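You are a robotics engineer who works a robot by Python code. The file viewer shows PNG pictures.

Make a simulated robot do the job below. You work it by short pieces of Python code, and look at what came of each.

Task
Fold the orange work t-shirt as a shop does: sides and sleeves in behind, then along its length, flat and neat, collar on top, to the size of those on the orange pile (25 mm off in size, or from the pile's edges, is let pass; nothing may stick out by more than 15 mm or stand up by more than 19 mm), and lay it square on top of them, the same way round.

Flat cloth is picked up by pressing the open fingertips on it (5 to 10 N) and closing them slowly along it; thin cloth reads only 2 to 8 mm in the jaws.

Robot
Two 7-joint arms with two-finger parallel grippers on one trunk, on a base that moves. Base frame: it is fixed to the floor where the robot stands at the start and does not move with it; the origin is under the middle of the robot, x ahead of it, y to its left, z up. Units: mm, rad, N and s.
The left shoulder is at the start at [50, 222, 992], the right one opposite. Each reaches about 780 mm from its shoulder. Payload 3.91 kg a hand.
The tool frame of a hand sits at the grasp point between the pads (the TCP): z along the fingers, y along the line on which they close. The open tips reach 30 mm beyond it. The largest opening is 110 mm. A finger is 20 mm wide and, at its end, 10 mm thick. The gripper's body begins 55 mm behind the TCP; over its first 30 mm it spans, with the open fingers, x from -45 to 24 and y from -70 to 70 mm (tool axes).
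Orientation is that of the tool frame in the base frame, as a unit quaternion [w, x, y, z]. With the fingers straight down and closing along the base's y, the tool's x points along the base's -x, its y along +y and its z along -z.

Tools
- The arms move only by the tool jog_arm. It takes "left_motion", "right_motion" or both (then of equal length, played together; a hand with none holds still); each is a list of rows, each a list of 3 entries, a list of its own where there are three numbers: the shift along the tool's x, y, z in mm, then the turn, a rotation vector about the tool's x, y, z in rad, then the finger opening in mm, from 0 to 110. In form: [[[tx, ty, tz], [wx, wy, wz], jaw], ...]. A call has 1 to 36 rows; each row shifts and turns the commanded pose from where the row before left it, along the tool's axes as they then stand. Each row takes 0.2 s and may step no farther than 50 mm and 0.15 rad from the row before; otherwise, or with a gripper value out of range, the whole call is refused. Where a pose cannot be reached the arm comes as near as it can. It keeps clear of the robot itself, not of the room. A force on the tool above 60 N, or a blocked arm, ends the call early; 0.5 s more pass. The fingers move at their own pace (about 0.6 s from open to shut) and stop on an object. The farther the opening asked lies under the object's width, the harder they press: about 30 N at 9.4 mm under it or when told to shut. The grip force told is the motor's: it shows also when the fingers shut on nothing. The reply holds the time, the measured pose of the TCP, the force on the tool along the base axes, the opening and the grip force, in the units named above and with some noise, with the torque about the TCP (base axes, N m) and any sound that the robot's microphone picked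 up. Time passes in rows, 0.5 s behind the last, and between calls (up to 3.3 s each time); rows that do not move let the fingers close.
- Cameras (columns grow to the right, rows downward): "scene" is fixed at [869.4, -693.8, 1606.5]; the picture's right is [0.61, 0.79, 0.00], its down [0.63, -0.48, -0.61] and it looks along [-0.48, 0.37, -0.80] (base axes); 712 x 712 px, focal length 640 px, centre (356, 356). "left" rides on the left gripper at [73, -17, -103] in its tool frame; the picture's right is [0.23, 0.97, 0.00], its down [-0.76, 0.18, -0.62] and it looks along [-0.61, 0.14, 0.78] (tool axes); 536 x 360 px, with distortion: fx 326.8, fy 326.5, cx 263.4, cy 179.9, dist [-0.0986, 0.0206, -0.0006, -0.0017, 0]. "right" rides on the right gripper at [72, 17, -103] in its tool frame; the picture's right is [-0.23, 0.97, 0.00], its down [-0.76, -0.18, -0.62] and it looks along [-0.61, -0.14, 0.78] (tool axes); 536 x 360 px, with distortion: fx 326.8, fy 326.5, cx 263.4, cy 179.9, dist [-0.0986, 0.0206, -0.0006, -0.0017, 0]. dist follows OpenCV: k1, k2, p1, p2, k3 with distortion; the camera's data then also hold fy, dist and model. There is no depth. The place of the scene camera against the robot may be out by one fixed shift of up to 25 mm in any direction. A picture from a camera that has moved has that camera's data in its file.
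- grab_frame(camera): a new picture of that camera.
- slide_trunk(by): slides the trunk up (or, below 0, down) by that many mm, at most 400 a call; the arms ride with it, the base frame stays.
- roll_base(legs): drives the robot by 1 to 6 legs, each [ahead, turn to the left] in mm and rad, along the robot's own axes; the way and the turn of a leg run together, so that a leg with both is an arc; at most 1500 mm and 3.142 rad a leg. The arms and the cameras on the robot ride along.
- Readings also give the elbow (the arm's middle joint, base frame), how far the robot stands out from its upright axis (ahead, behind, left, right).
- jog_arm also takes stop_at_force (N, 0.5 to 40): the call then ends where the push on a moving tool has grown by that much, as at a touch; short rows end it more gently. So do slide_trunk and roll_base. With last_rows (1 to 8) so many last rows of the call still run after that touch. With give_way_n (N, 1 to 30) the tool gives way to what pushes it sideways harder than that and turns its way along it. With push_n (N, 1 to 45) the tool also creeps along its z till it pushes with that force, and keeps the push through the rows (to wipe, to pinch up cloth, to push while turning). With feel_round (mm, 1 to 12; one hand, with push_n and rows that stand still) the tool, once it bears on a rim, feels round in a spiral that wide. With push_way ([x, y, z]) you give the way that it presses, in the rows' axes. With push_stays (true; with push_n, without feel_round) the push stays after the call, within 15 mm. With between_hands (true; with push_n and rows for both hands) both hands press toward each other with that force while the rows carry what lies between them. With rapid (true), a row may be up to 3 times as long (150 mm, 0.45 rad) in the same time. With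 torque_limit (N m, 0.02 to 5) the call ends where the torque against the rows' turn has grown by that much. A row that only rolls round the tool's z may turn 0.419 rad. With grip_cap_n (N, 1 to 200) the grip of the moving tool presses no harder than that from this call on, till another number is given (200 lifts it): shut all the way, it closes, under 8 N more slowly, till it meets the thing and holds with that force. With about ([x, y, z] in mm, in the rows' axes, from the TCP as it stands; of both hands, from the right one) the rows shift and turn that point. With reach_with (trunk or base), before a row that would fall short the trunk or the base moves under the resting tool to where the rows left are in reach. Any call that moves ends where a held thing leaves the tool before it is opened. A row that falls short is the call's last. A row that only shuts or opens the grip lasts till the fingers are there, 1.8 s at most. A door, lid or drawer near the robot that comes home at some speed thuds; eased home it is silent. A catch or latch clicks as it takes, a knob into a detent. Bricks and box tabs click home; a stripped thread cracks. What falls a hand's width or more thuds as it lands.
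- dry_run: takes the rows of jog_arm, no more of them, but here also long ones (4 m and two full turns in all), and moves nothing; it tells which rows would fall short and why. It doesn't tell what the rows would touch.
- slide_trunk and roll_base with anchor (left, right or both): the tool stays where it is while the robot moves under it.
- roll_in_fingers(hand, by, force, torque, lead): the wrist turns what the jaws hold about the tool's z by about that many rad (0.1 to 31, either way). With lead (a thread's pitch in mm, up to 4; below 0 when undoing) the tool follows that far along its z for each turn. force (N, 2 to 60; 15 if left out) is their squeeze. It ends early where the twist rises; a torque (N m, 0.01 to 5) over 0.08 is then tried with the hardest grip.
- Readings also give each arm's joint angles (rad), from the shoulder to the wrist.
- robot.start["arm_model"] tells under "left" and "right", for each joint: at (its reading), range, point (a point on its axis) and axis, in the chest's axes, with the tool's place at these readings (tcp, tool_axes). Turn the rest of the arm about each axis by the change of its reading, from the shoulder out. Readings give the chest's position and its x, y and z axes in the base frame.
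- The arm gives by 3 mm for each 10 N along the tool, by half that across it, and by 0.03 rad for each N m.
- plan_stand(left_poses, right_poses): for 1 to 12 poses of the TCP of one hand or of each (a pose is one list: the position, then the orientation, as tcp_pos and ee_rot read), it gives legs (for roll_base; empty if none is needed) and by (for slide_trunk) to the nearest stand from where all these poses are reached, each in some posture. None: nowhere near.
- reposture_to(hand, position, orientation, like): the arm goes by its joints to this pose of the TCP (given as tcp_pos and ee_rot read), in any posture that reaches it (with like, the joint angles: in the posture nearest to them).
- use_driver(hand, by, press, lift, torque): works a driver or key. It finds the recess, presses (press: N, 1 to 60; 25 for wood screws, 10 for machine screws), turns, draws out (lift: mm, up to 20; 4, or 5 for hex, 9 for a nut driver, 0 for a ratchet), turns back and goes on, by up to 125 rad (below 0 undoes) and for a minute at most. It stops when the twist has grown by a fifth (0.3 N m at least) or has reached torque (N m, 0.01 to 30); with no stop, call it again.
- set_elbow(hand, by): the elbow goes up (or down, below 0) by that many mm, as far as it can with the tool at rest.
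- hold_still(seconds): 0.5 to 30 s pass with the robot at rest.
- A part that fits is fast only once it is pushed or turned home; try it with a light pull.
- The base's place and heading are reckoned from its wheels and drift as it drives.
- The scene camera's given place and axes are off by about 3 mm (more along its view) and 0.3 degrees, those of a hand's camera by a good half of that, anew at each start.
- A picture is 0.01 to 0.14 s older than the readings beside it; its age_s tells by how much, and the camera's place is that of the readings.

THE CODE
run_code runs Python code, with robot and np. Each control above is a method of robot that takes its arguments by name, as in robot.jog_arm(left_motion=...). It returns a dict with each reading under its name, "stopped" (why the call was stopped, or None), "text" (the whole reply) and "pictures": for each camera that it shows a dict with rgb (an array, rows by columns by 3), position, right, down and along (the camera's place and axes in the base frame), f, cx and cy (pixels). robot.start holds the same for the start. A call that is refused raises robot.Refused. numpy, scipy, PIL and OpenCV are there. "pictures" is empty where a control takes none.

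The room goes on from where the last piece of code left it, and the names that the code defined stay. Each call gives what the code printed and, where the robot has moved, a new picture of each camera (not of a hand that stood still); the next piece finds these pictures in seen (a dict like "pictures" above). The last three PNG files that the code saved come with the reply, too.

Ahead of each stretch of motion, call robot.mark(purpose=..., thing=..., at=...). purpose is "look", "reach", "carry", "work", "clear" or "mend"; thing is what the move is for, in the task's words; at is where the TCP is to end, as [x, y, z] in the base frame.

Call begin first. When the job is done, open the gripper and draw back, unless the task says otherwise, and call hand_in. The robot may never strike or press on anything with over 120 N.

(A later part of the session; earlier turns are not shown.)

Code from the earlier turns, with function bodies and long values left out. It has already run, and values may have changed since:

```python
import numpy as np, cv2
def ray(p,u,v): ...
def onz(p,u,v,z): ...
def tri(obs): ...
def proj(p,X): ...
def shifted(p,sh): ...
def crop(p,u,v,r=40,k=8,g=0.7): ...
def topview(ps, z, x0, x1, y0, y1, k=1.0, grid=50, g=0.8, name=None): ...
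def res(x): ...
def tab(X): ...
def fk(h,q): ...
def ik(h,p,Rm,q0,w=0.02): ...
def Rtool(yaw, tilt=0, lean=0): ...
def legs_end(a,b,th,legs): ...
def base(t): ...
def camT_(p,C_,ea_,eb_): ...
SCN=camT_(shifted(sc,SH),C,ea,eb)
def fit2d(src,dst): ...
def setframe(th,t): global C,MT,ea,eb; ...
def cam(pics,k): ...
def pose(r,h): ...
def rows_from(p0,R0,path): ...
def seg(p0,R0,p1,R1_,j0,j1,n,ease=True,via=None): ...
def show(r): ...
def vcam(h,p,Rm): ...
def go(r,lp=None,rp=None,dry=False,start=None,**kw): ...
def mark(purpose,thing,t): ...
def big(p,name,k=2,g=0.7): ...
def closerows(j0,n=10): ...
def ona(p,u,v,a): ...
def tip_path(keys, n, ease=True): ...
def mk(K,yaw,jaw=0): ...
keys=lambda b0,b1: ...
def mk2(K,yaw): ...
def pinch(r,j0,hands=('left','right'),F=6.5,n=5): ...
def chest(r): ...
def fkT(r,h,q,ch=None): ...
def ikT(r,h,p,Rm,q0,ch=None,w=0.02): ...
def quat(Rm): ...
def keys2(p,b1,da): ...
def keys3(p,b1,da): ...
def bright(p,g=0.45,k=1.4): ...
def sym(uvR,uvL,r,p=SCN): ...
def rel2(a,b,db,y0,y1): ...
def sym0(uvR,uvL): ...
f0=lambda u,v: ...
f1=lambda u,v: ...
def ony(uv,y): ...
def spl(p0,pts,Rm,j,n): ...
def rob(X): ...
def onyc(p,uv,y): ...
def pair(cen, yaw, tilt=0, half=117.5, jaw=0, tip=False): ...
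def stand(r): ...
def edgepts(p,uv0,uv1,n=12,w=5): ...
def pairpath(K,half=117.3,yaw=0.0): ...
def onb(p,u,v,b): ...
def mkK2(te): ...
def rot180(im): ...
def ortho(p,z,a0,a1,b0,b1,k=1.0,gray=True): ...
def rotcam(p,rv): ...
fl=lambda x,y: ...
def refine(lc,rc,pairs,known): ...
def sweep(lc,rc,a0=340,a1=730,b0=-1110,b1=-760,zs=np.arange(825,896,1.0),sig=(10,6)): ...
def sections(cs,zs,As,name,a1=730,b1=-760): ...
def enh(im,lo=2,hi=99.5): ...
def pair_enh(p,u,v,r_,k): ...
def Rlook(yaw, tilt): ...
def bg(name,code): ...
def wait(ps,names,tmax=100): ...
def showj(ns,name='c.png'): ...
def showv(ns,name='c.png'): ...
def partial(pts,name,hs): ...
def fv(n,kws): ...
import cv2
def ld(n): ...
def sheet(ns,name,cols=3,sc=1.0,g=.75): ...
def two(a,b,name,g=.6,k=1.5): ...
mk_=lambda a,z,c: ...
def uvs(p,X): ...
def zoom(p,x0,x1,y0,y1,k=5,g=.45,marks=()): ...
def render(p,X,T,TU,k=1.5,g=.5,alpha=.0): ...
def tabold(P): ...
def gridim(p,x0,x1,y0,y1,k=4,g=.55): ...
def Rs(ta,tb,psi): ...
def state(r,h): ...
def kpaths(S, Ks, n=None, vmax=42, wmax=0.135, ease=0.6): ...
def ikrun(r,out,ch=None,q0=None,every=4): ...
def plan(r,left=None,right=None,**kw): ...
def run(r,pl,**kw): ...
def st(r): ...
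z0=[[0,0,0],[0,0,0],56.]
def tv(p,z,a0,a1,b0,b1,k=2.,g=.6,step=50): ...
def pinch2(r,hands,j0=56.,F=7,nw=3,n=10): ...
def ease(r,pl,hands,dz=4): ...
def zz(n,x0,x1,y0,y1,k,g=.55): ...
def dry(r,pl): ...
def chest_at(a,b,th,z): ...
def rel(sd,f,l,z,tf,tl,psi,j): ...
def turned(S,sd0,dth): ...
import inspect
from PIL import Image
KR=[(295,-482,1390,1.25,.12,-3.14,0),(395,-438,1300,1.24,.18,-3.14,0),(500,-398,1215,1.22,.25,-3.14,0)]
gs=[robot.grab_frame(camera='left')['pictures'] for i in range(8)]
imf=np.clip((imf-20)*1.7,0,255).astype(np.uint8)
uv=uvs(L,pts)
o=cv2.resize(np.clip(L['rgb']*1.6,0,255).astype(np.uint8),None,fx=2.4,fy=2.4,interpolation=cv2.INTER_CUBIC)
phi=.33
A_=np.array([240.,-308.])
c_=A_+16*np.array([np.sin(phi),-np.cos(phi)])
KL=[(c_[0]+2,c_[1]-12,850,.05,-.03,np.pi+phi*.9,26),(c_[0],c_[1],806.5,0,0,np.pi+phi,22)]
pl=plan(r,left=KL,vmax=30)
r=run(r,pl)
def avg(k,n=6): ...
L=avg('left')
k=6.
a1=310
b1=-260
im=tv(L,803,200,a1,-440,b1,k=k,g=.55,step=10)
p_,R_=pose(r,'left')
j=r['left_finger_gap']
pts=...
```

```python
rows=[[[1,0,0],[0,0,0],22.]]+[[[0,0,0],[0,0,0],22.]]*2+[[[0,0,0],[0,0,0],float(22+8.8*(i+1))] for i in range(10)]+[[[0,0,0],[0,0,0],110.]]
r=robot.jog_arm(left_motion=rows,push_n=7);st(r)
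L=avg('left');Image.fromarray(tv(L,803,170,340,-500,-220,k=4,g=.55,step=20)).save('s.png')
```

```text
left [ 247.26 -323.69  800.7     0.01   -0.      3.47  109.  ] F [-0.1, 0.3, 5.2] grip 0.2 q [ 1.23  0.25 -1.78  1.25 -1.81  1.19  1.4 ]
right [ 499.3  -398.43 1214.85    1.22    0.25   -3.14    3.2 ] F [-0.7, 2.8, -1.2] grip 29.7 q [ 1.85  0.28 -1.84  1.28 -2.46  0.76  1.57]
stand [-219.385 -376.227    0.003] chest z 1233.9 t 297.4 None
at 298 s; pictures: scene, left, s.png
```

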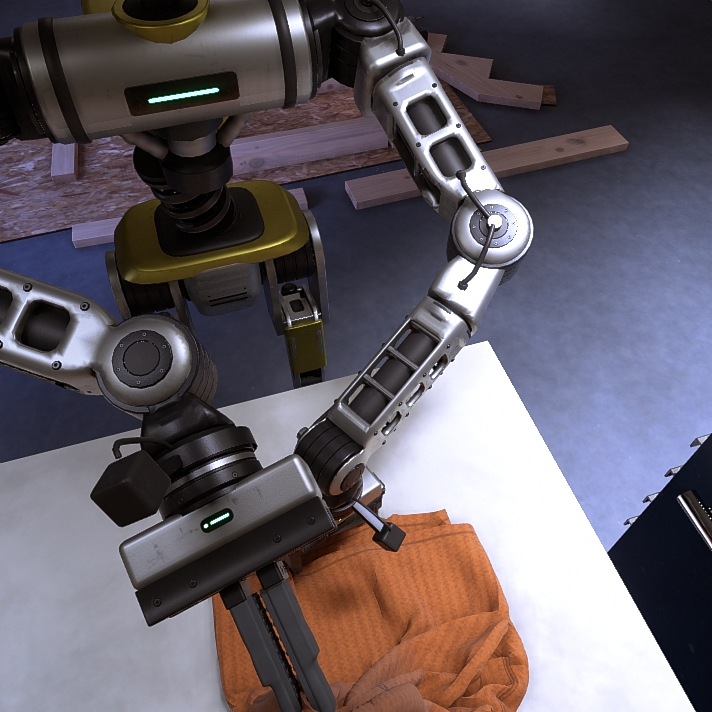

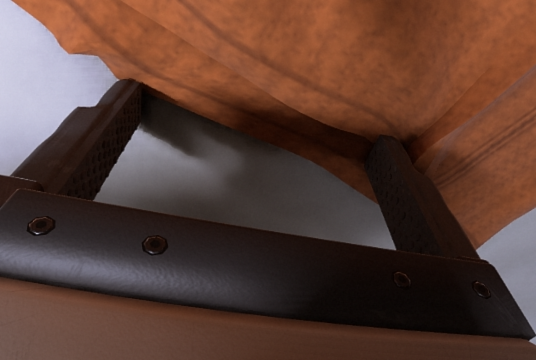

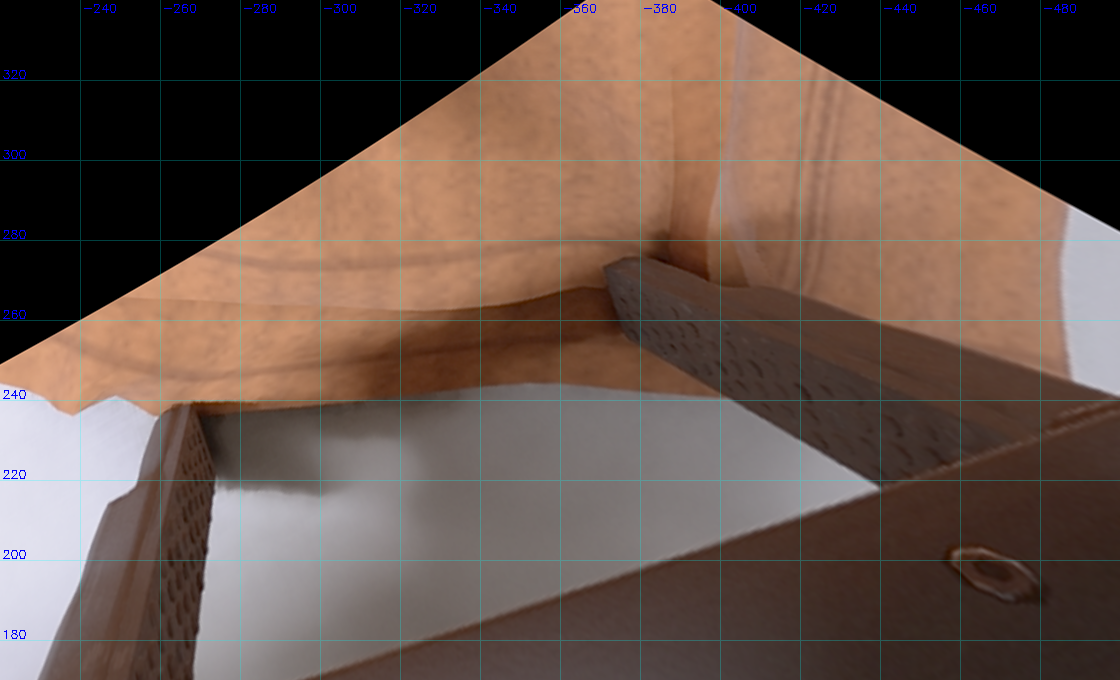

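```python
KL=[(247,-325,826,0,0,3.45,108),(258,-385,862,.08,0,3.25,80),(262,-418,862,.1,0,3.14,64)]
pl=plan(r,left=KL,vmax=30)
q=ikrun(r,pl[0])
mark('mend','orange t-shirt (reach for the side seam at the hem)',KL[-1][:3])
r=run(r,pl);st(r)
L=avg('left');Image.fromarray(tv(L,803,190,340,-520,-300,k=5,g=.55,step=20)).save('s.png')
Image.fromarray(cv2.resize(np.clip(255*(L['rgb']/200)**.7,0,255).astype(np.uint8),None,fx=2.4,fy=2.4,interpolation=cv2.INTER_CUBIC)).save('s2.png')
```

```text
left 7 rows, worst err 0.0 end q [ 1.33  0.01 -1.76  1.15 -1.81  1.26  1.21] min elbow 1.15 j5 -1.81..-1.79 j7 1.21..1.41
left [ 261.9  -417.05  857.22    0.09    0.01    3.14   64.1 ] F [-1.5, 1.8, -2.2] grip 0.1 q [ 1.32  0.   -1.76  1.13 -1.81  1.27  1.19]
right [ 499.71 -398.4  1214.65    1.22    0.25   -3.14    3.2 ] F [-0.6, 2.5, -1.2] grip 29.7 q [ 1.85  0.28 -1.84  1.28 -2.46  0.76  1.57]
stand [-219.417 -376.133    0.003] chest z 1233.9 t 299.5 None
at 300 s; pictures: scene, left, s.png, s2.png
```

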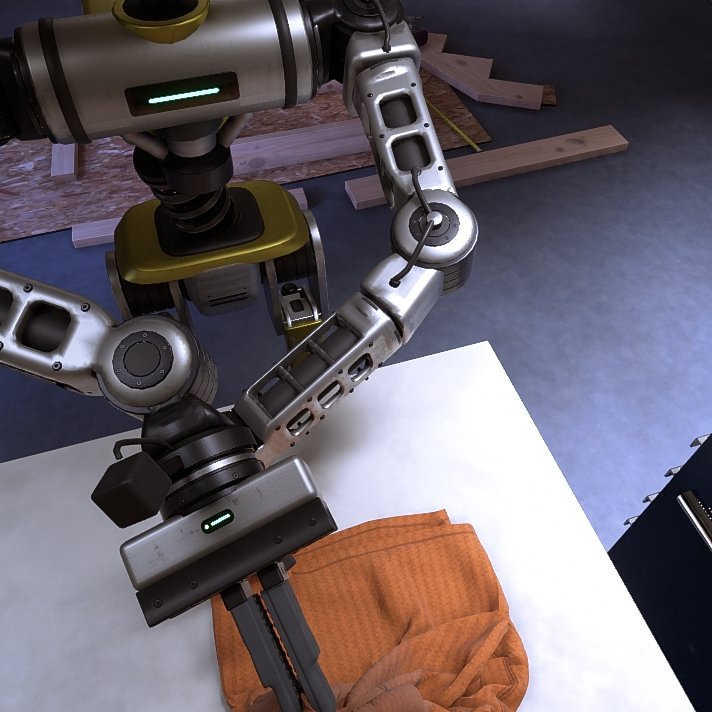

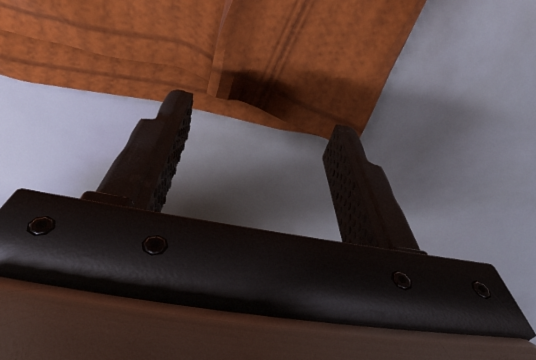

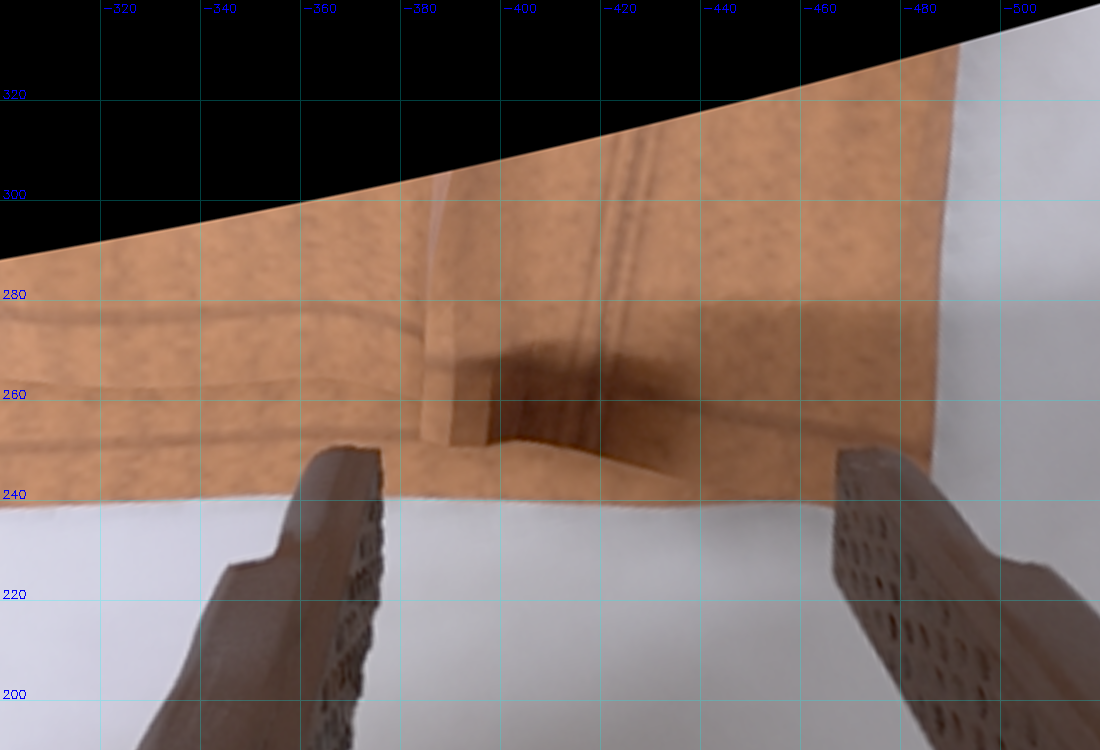

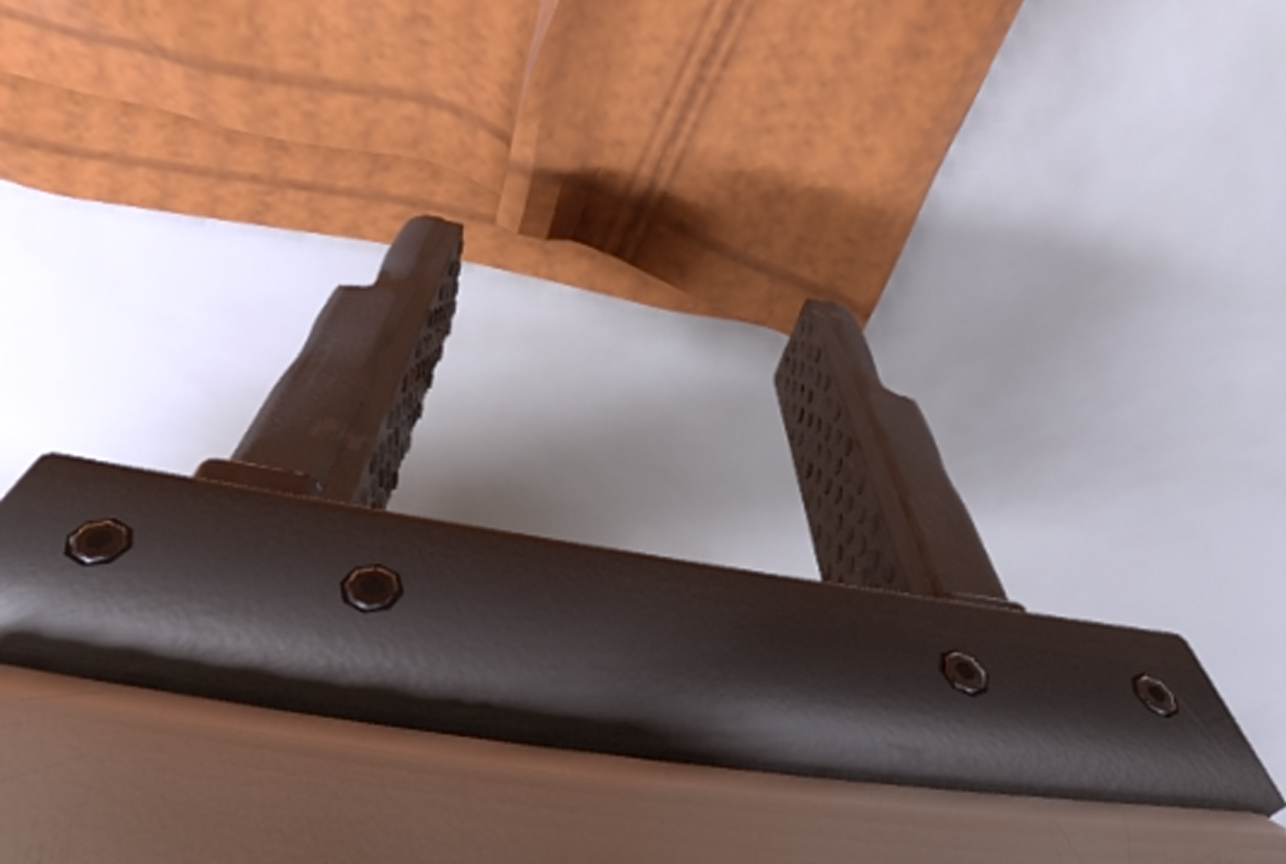

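```python
KL=[(268,-408,835,.02,0,3.18,68),(268,-408,804.3,0,0,3.19,68)]
pl=plan(r,left=KL,vmax=22)
p_,R_,_=pl[0]['left'][-1]
pl[0]['left']+=[(p_,R_,68.)]+[(p_,R_,float(max(0,68*(1-(i+1)/10)))) for i in range(10)]+[(p_,R_,0.)]*2
mark('mend','orange t-shirt (pinch the side seam at the hem)',KL[-1][:3])
r=run(r,pl);st(r)
L=avg('left')
Image.fromarray(cv2.resize(np.clip(255*(L['rgb']/200)**.6,0,255).astype(np.uint8),None,fx=2.4,fy=2.4,interpolation=cv2.INTER_CUBIC)).save('s2.png')
```

```text
left [ 267.74 -408.1   804.1     0.     -0.01    3.19    2.6 ] F [-0.1, 0.9, -1.8] grip 30.4 q [ 1.21 -0.07 -1.75  0.87 -1.76  1.22  1.05]
right [ 499.74 -398.18 1214.55    1.22    0.25   -3.14    3.2 ] F [-0.5, 2.6, -1.5] grip 30.2 q [ 1.85  0.28 -1.84  1.28 -2.46  0.76  1.57]
stand [-219.417 -376.133    0.003] chest z 1233.9 t 319.7 None
at 320 s; pictures: scene, left, s2.png
```

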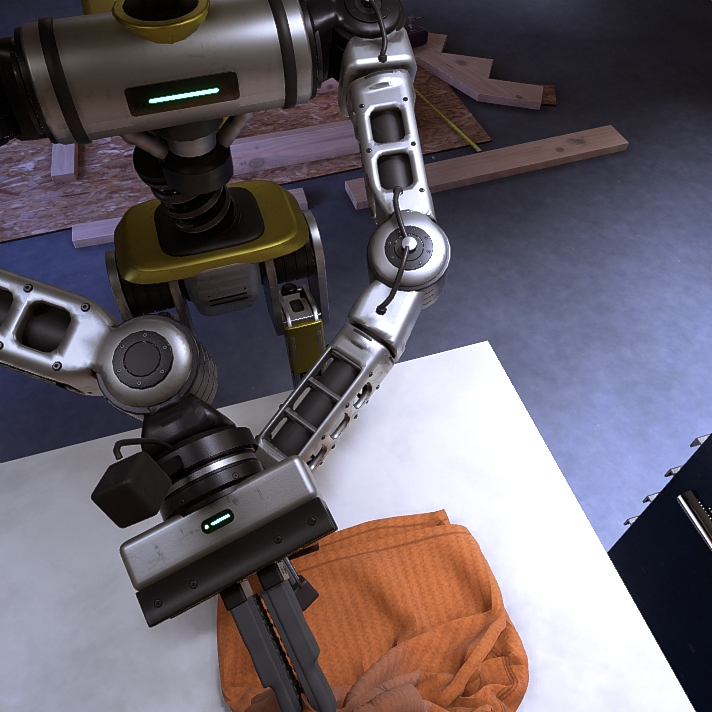

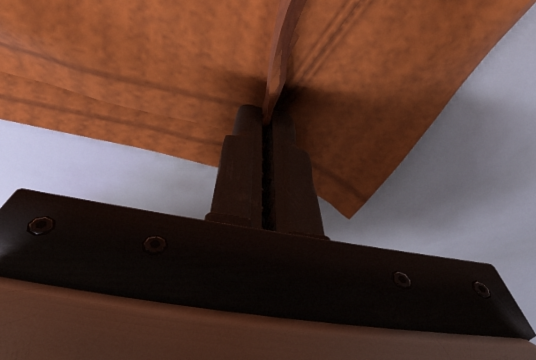

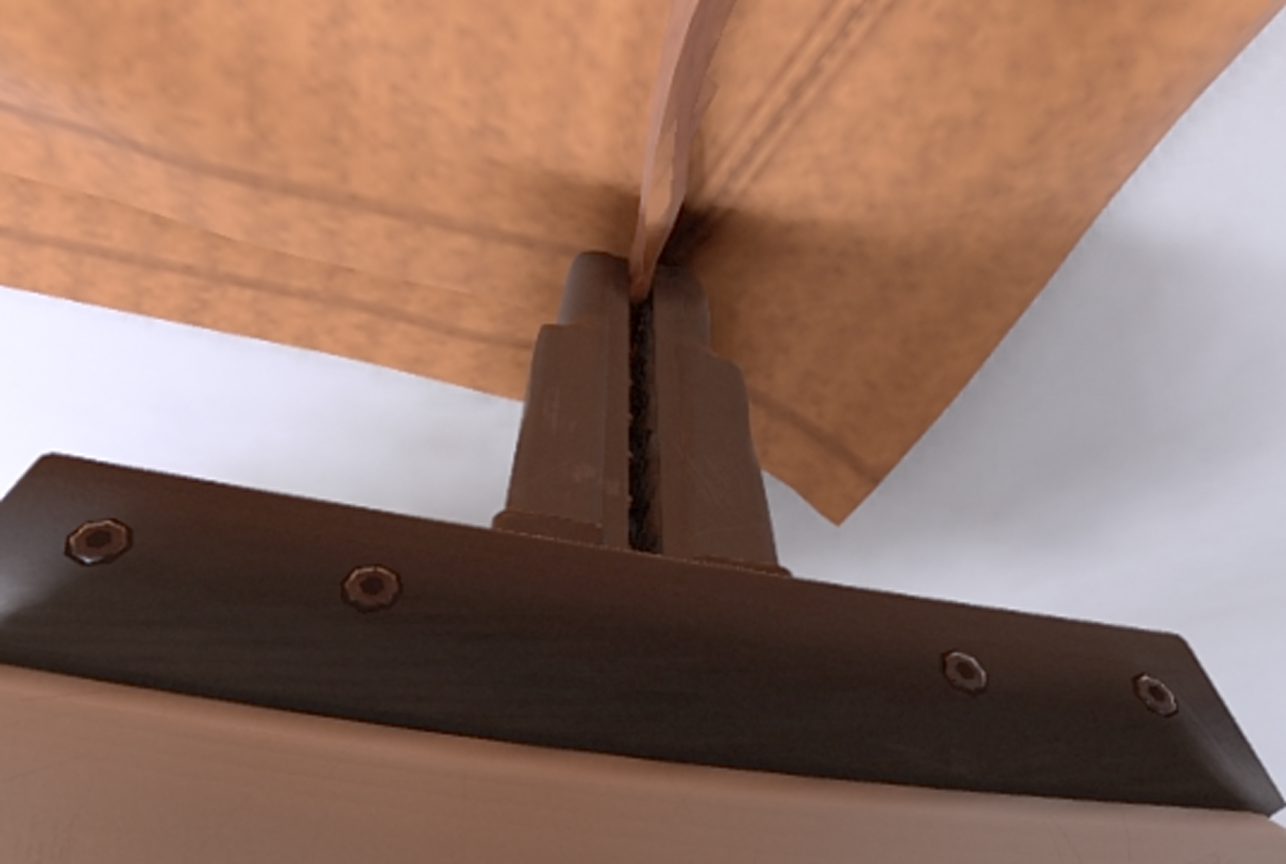

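```python
am=robot.start['arm_model']
for h in('left','right'): print(h,[np.round(j['range'],2).tolist() for j in (am[h]['joints'] if 'joints' in am[h] else am[h])])
KL=[(275,-385,900,.05,0,3.05,0),(330,-275,1080,.4,0,2.55,0),(430,-135,1300,.95,0,1.9,0),(520,-88,1405,1.3,.05,1.57,0)]
KR=[(497,-435,1250,1.2,.15,-3.3,0),(495,-555,1320,1.15,0,-3.85,0),(505,-660,1390,1.2,-.05,-4.4,0),(535,-678,1415,1.3,-.05,-4.65,0)]
pl=plan(r,left=KL,right=KR,vmax=40)
def spacing(pl): return [round(float(np.linalg.norm((a[0]+30*a[1][:,2])-(b[0]+30*b[1][:,2])))) for a,b in zip(pl[0]['left'],pl[0]['right'])]
print(spacing(pl))
q=ikrun(r,pl[0])
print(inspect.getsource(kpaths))
```

```text
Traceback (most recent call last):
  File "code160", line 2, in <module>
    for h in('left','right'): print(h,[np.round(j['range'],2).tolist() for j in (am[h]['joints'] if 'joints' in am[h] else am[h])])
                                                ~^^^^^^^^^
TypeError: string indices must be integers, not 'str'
at 320 s; pictures: none, as the robot has not moved
```

```python
print({k:(v if k=='range' else '..') for k,v in am['right'].items()})
KL=[(275,-385,900,.05,0,3.05,0),(330,-275,1080,.4,0,2.55,0),(430,-135,1300,.95,0,1.9,0),(520,-88,1405,1.3,.05,1.57,0)]
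KR=[(497,-435,1250,1.2,.15,-3.3,0),(495,-555,1320,1.15,0,-3.85,0),(505,-660,1390,1.2,-.05,-4.4,0),(535,-678,1415,1.3,-.05,-4.65,0)]
pl=plan(r,left=KL,right=KR,vmax=40)
def spacing(pl): return [round(float(np.linalg.norm((a[0]+30*a[1][:,2])-(b[0]+30*b[1][:,2])))) for a,b in zip(pl[0]['left'],pl[0]['right'])]
print(spacing(pl))
q=ikrun(r,pl[0])
```

```text
{'at': '..', 'range': [[-1.15192, 2.96706], [-0.40143, 2.56563], [-2.56563, 2.56563], [0.03491, 2.51327], [-2.86234, 2.86234], [-2.00713, 2.00713], [-3.00197, 3.00197]], 'point': '..', 'axis': '..', 'slides': '..', 'tcp': '..', 'tool_axes': '..'}
[463, 452, 439, 425, 412, 400, 392, 389, 391, 398, 408, 422, 441, 463, 486, 507, 525, 540, 553, 564, 573, 581, 586, 590]
left 24 rows, worst err 0.0 end q [ 2.02  0.59 -1.58  0.98 -2.02  0.82 -1.01] min elbow 0.93 j5 -2.02..-1.72 j7 -1.01..1.06
right 24 rows, worst err 0.0 end q [ 2.    0.54 -1.51  0.83 -1.98  0.81  1.93] min elbow 0.83 j5 -2.44..-1.97 j7 1.55..1.93
at 320 s; pictures: none, as the robot has not moved
```

```python
mark('mend','orange t-shirt (hang it sideways from shoulder and hem)',KL[-1][:3])
r=run(r,pl);st(r)
```

```text
left [ 520.63  -90.07 1405.94    1.3     0.05    1.57    2.6 ] F [-1.0, -1.0, 0.8] grip 30.0 q [ 2.    0.58 -1.54  0.98 -2.04  0.83 -1.01]
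right [ 534.92 -676.21 1415.68    1.3    -0.05   -4.65    3.2 ] F [-0.9, 4.2, -0.8] grip 30.0 q [ 1.99  0.54 -1.49  0.83 -2.    0.81  1.93]
stand [-219.417 -376.133    0.003] chest z 1234.0 t 325.4 None
at 325 s; pictures: scene, right, left
```

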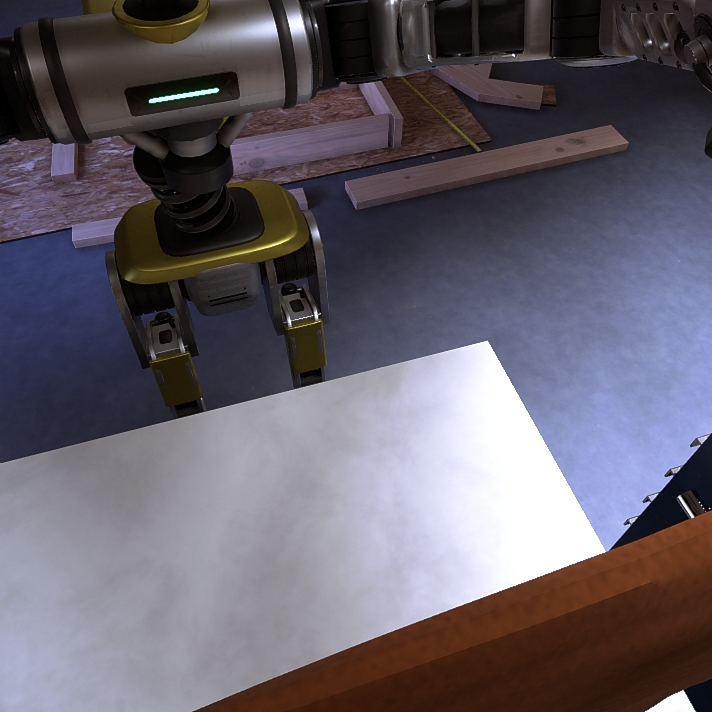

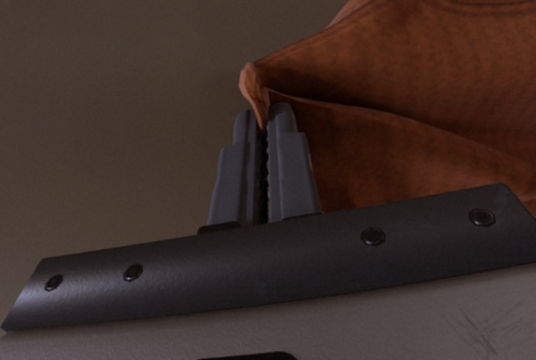

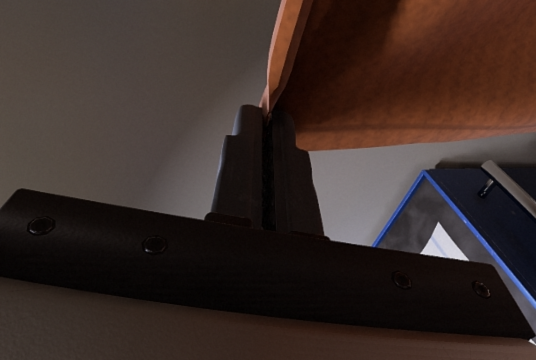

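```python
KL=[(560,-84,1422,1.38,.05,1.57,0),(540,-83,1385,1.3,.05,1.57,0),(468,-83,1293,1.1,.03,1.57,0),(326,-83,1153,.8,0,1.57,0),(196,-83,1023,.5,0,1.57,0),(70,-83,895,.2,0,1.57,0),(-8,-83,816,.02,0,1.57,0)]
KR=[(566,-680,1392,1.38,-.05,-4.7,0),(540,-681,1345,1.3,-.05,-4.71,0),(468,-681,1255,1.1,-.03,-4.71,0),(326,-681,1115,.8,0,-4.71,0),(196,-681,985,.5,0,-4.71,0),(83,-681,872,.2,0,-4.71,0),(31,-681,816,.02,0,-4.71,0)]
pl=plan(r,left=KL,right=KR,vmax=30)
print(spacing(pl));q=ikrun(r,pl[0]);dry(r,pl)
```

```text
[589, 593, 596, 598, 599, 599, 599, 599, 599, 599, 599, 599, 599, 599, 599, 599, 599, 599, 599, 599, 599, 599, 599, 599, 599, 599, 599, 599, 599, 599, 599, 599, 599, 599, 599, 599, 599, 599]
left 38 rows, worst err 0.0 end q [ 1.26  1.37 -2.19  2.35 -2.38  1.01 -0.34] min elbow 0.66 j5 -2.38..-1.98 j7 -1.19..-0.34
right 38 rows, worst err 0.0 end q [ 1.25  1.36 -2.08  2.24 -2.24  1.    2.68] min elbow 0.72 j5 -2.26..-2.01 j7 1.94..2.68
every row is in reach
at 326 s; pictures: scene
```

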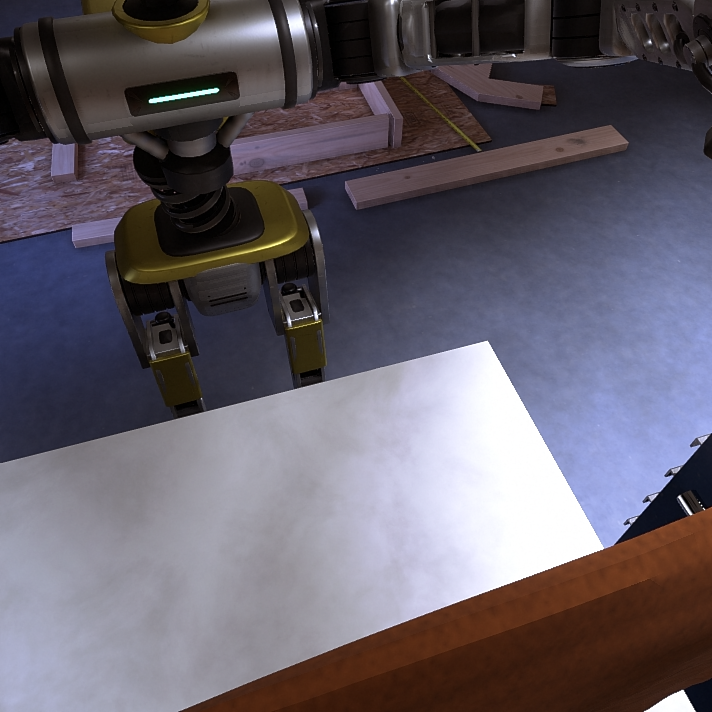

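```python
mark('mend','orange t-shirt (lay it flat, face up, toward the robot)',KR[-1][:3])
full=pl
zs=[(p+30*R_[:,2])[2] for p,R_,j in full[0]['right']];k1=int(np.argmin(abs(np.array(zs)-1140)))+1;print(k1,zs[k1-1])
pl=plan(r,left=KL[:4],right=KR[:4],vmax=30)
r=run(r,pl);st(r)
```

```text
17 1135.8242011356879
left [ 324.97  -82.93 1153.92    0.8    -0.      1.57    2.6 ] F [-1.3, -1.5, 0.3] grip 29.4 q [ 1.9   1.16 -1.7   1.98 -2.    1.14 -0.65]
right [ 325.95 -681.4  1115.24    0.8     0.01   -4.71    3.2 ] F [-0.3, 3.2, -0.6] grip 29.6 q [ 1.73  1.23 -1.63  2.01 -2.1   1.08  2.49]
stand [-219.417 -376.133    0.003] chest z 1233.4 t 330.6 None
at 331 s; pictures: scene, right, left
```

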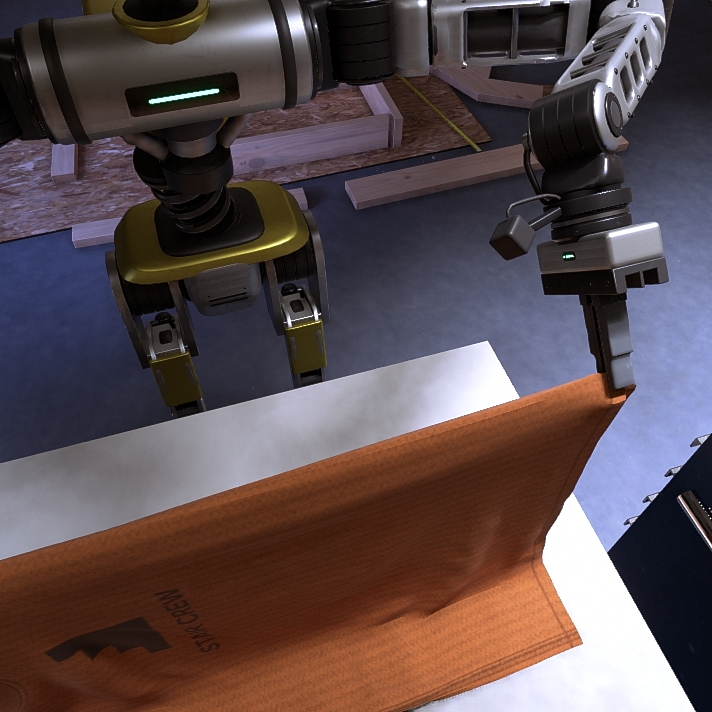

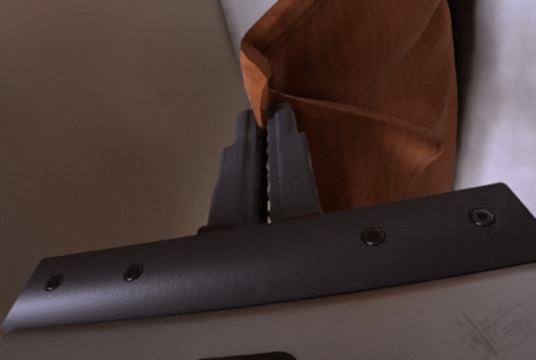

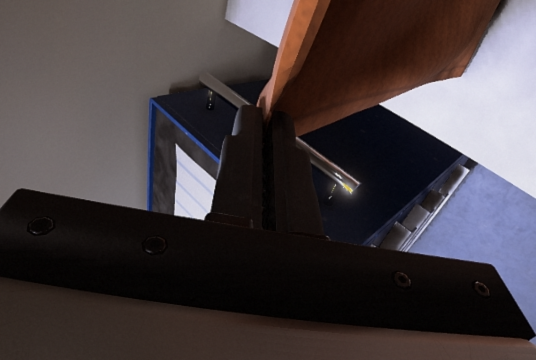

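```python
S=dict(SCN,rgb=seen['scene']['rgb'])
Image.fromarray(tv(S,804,0,560,-780,0,k=1.6,g=.7)).save('s.png')
for uv in [(582,644),(500,676),(440,701),(543,560),(470,609)]: print(uv,np.round(onz(S,*uv,804)))
```

```text
(582, 644) [452. -83. 804.]
(500, 676) [ 455. -189.  804.]
(440, 701) [ 458. -264.  804.]
(543, 560) [348. -80. 804.]
(470, 609) [ 377. -193.  804.]
at 331 s; pictures: s.png
```

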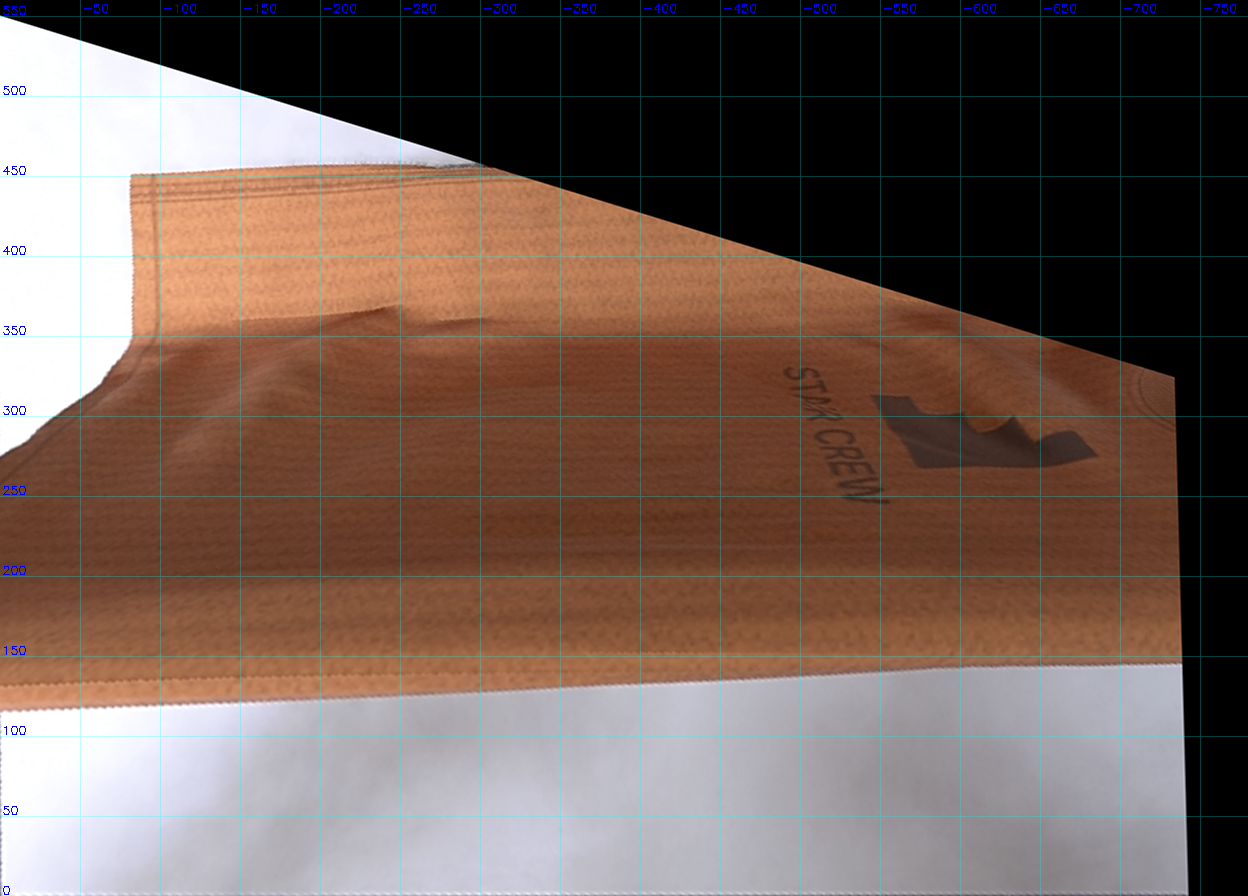

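```python
KL=[(185,-83,1023,.5,0,1.57,0),(55,-83,895,.2,0,1.57,0),(-22,-83,815,.02,0,1.57,0)]
KR=[(187,-681,985,.5,0,-4.71,0),(72,-681,872,.2,0,-4.71,0),(17,-681,815,.02,0,-4.71,0)]
pl=plan(r,left=KL,right=KR,vmax=30)
print(spacing(pl));q=ikrun(r,pl[0]);dry(r,pl)
mark('mend','orange t-shirt (lay it flat, face up, toward the robot)',KR[-1][:3])
r=run(r,pl);st(r)
```

```text
[600, 600, 600, 600, 600, 599, 599, 599, 599, 599, 599, 599, 599, 599, 599, 599, 599, 599, 599, 599, 599]
left 21 rows, worst err 0.0 end q [ 1.28  1.39 -2.26  2.38 -2.44  1.   -0.31] min elbow 2.01 j5 -2.44..-2.00 j7 -0.64..-0.31
right 21 rows, worst err 0.0 end q [ 1.22  1.39 -2.09  2.28 -2.29  1.    2.7 ] min elbow 2.03 j5 -2.29..-2.10 j7 2.50..2.70
every row is in reach
left [-22.77 -81.98 816.41   0.02   0.     1.57   2.6 ] F [-0.2, -0.6, -0.9] grip 29.3 q [ 1.17  1.41 -2.14  2.38 -2.44  1.02 -0.33]
right [  16.65 -681.12  816.11    0.02    0.     -4.71    3.2 ] F [1.2, 0.9, 0.7] grip 29.2 q [ 1.23  1.39 -2.1   2.28 -2.29  0.99  2.7 ]
stand [-219.417 -376.133    0.003] chest z 1234.8 t 337.5 None
at 338 s; pictures: scene, right, left
```

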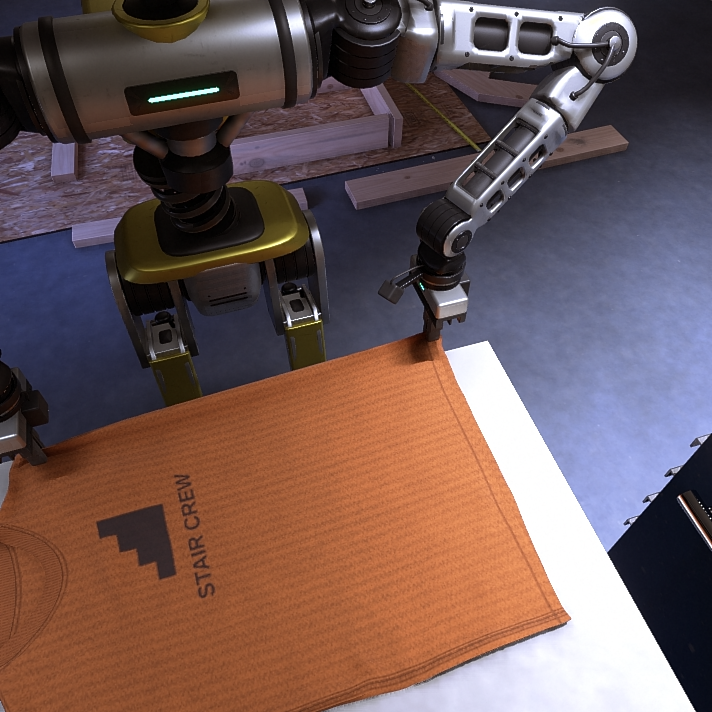

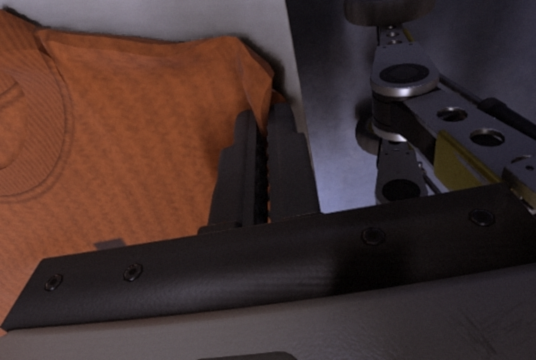

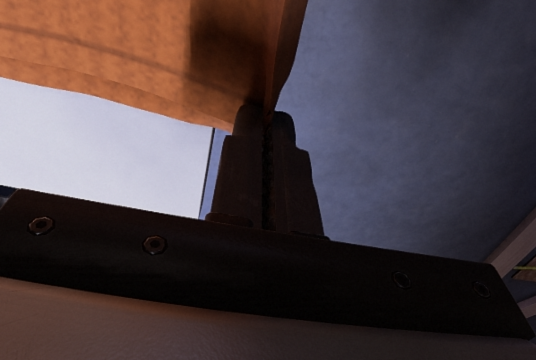

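```python
def avgS(n=6):
    return dict(SCN,rgb=np.mean([np.asarray(robot.grab_frame(camera='scene')['pictures']['scene']['rgb'],float) for i in range(n)],0))
S=avgS();Image.fromarray(tv(S,804,-60,520,-760,0,k=1.7,g=.8)).save('s.png')
L=avg('left');Image.fromarray(tv(L,802,-100,200,-200,0,k=3,g=.55,step=20)).save('s2.png')
R=avg('right');Image.fromarray(tv(R,803,-60,300,-800,-520,k=3,g=.55,step=20)).save('s3.png')
```

```text
at 338 s; pictures: s.png, s2.png, s3.png
```

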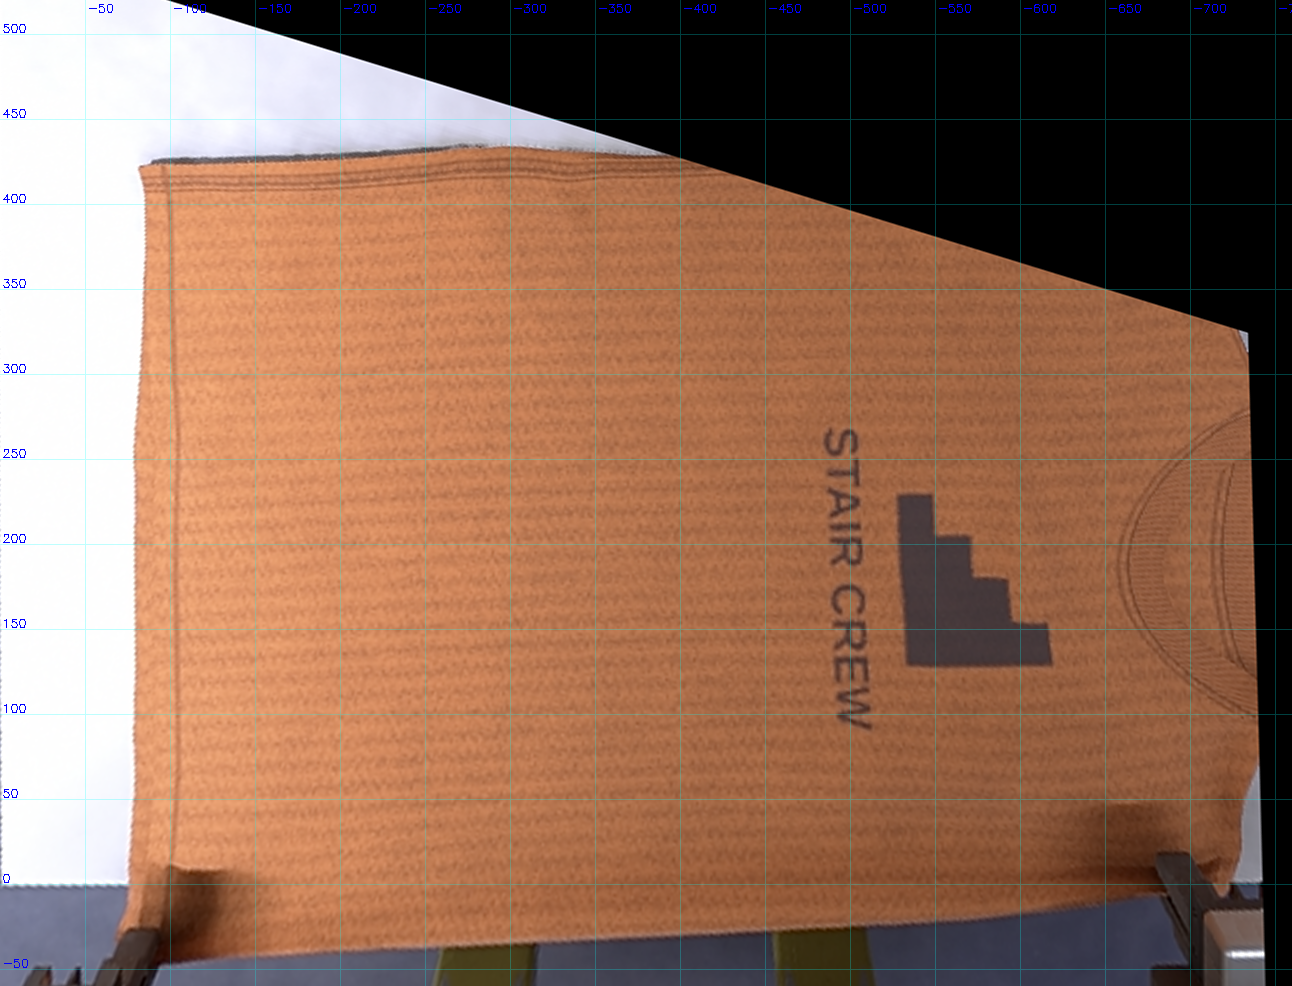

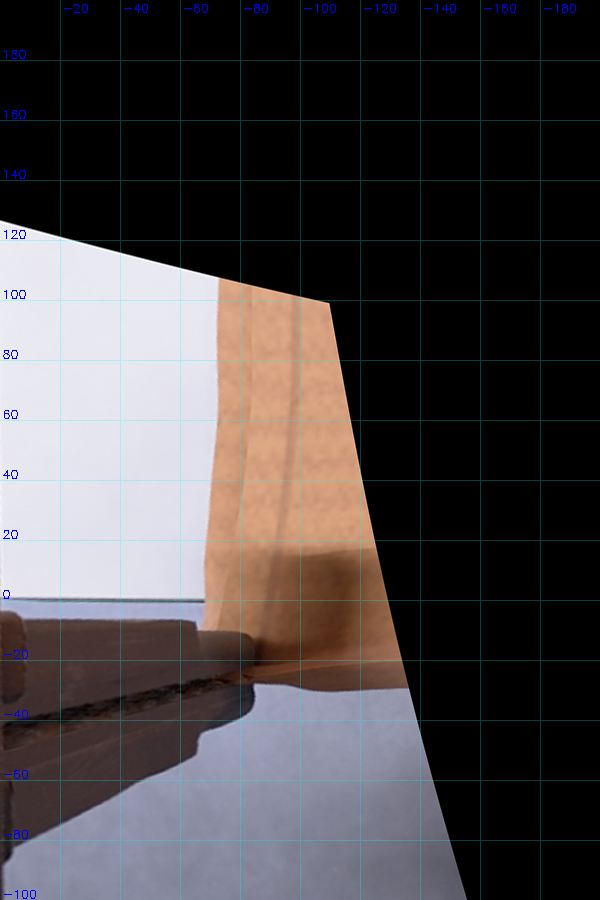

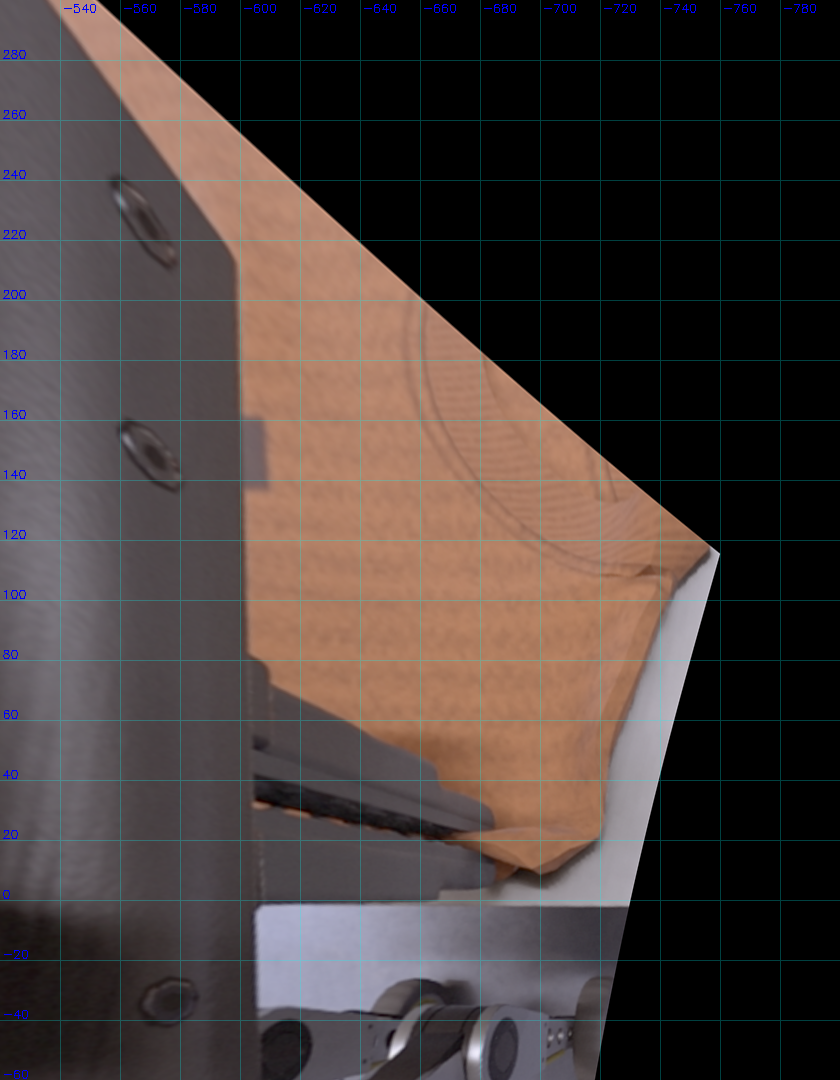

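```python
KL=[(-22,-83,822,.01,0,1.57,40),(0,-88,856,0,0,1.57,56),(53,-100,862,0,0,1.57,56)]
KR=[(17,-681,822,.01,0,-4.71,40),(28,-690,862,0,0,-4.71,56),(58,-704,872,0,0,-4.71,56)]
pl=plan(r,left=KL,right=KR,vmax=25)
for h in pl[0]:
    p_,R_=pose(r,h);pl[0][h]=[(p_,R_,30.)]+[(p,R2,max(j,36.)) for p,R2,j in pl[0][h]]
q=ikrun(r,pl[0])
mark('reach','orange t-shirt (near fold line, at shoulder and hem)',KR[-1][:3])
r=run(r,pl);st(r)
S=avgS();Image.fromarray(tv(S,804,-60,520,-760,0,k=1.7,g=.8)).save('s.png')
R=avg('right');Image.fromarray(tv(R,804,-60,300,-800,-520,k=3,g=.55,step=20)).save('s3.png')
```

```text
left 8 rows, worst err 0.0 end q [ 1.35  1.29 -1.98  2.29 -2.06  1.16 -0.45] min elbow 2.29 j5 -2.44..-2.06 j7 -0.45..-0.33
right 8 rows, worst err 0.0 end q [ 1.4   1.47 -1.98  2.25 -1.98  1.14  2.45] min elbow 2.25 j5 -2.29..-1.98 j7 2.45..2.70
left [ 53.42 -99.47 861.6   -0.01   0.     1.57  56.5 ] F [-0.4, 1.2, 0.0] grip 0.0 q [ 1.32  1.28 -1.95  2.29 -2.05  1.18 -0.46]
right [  58.46 -703.92  871.6    -0.01   -0.01   -4.71   56.3 ] F [0.1, 0.6, -0.1] grip 0.0 q [ 1.38  1.46 -1.95  2.25 -1.98  1.15  2.46]
stand [-219.417 -376.133    0.003] chest z 1234.7 t 339.9 None
at 340 s; pictures: scene, right, left, s.png, s3.png
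```

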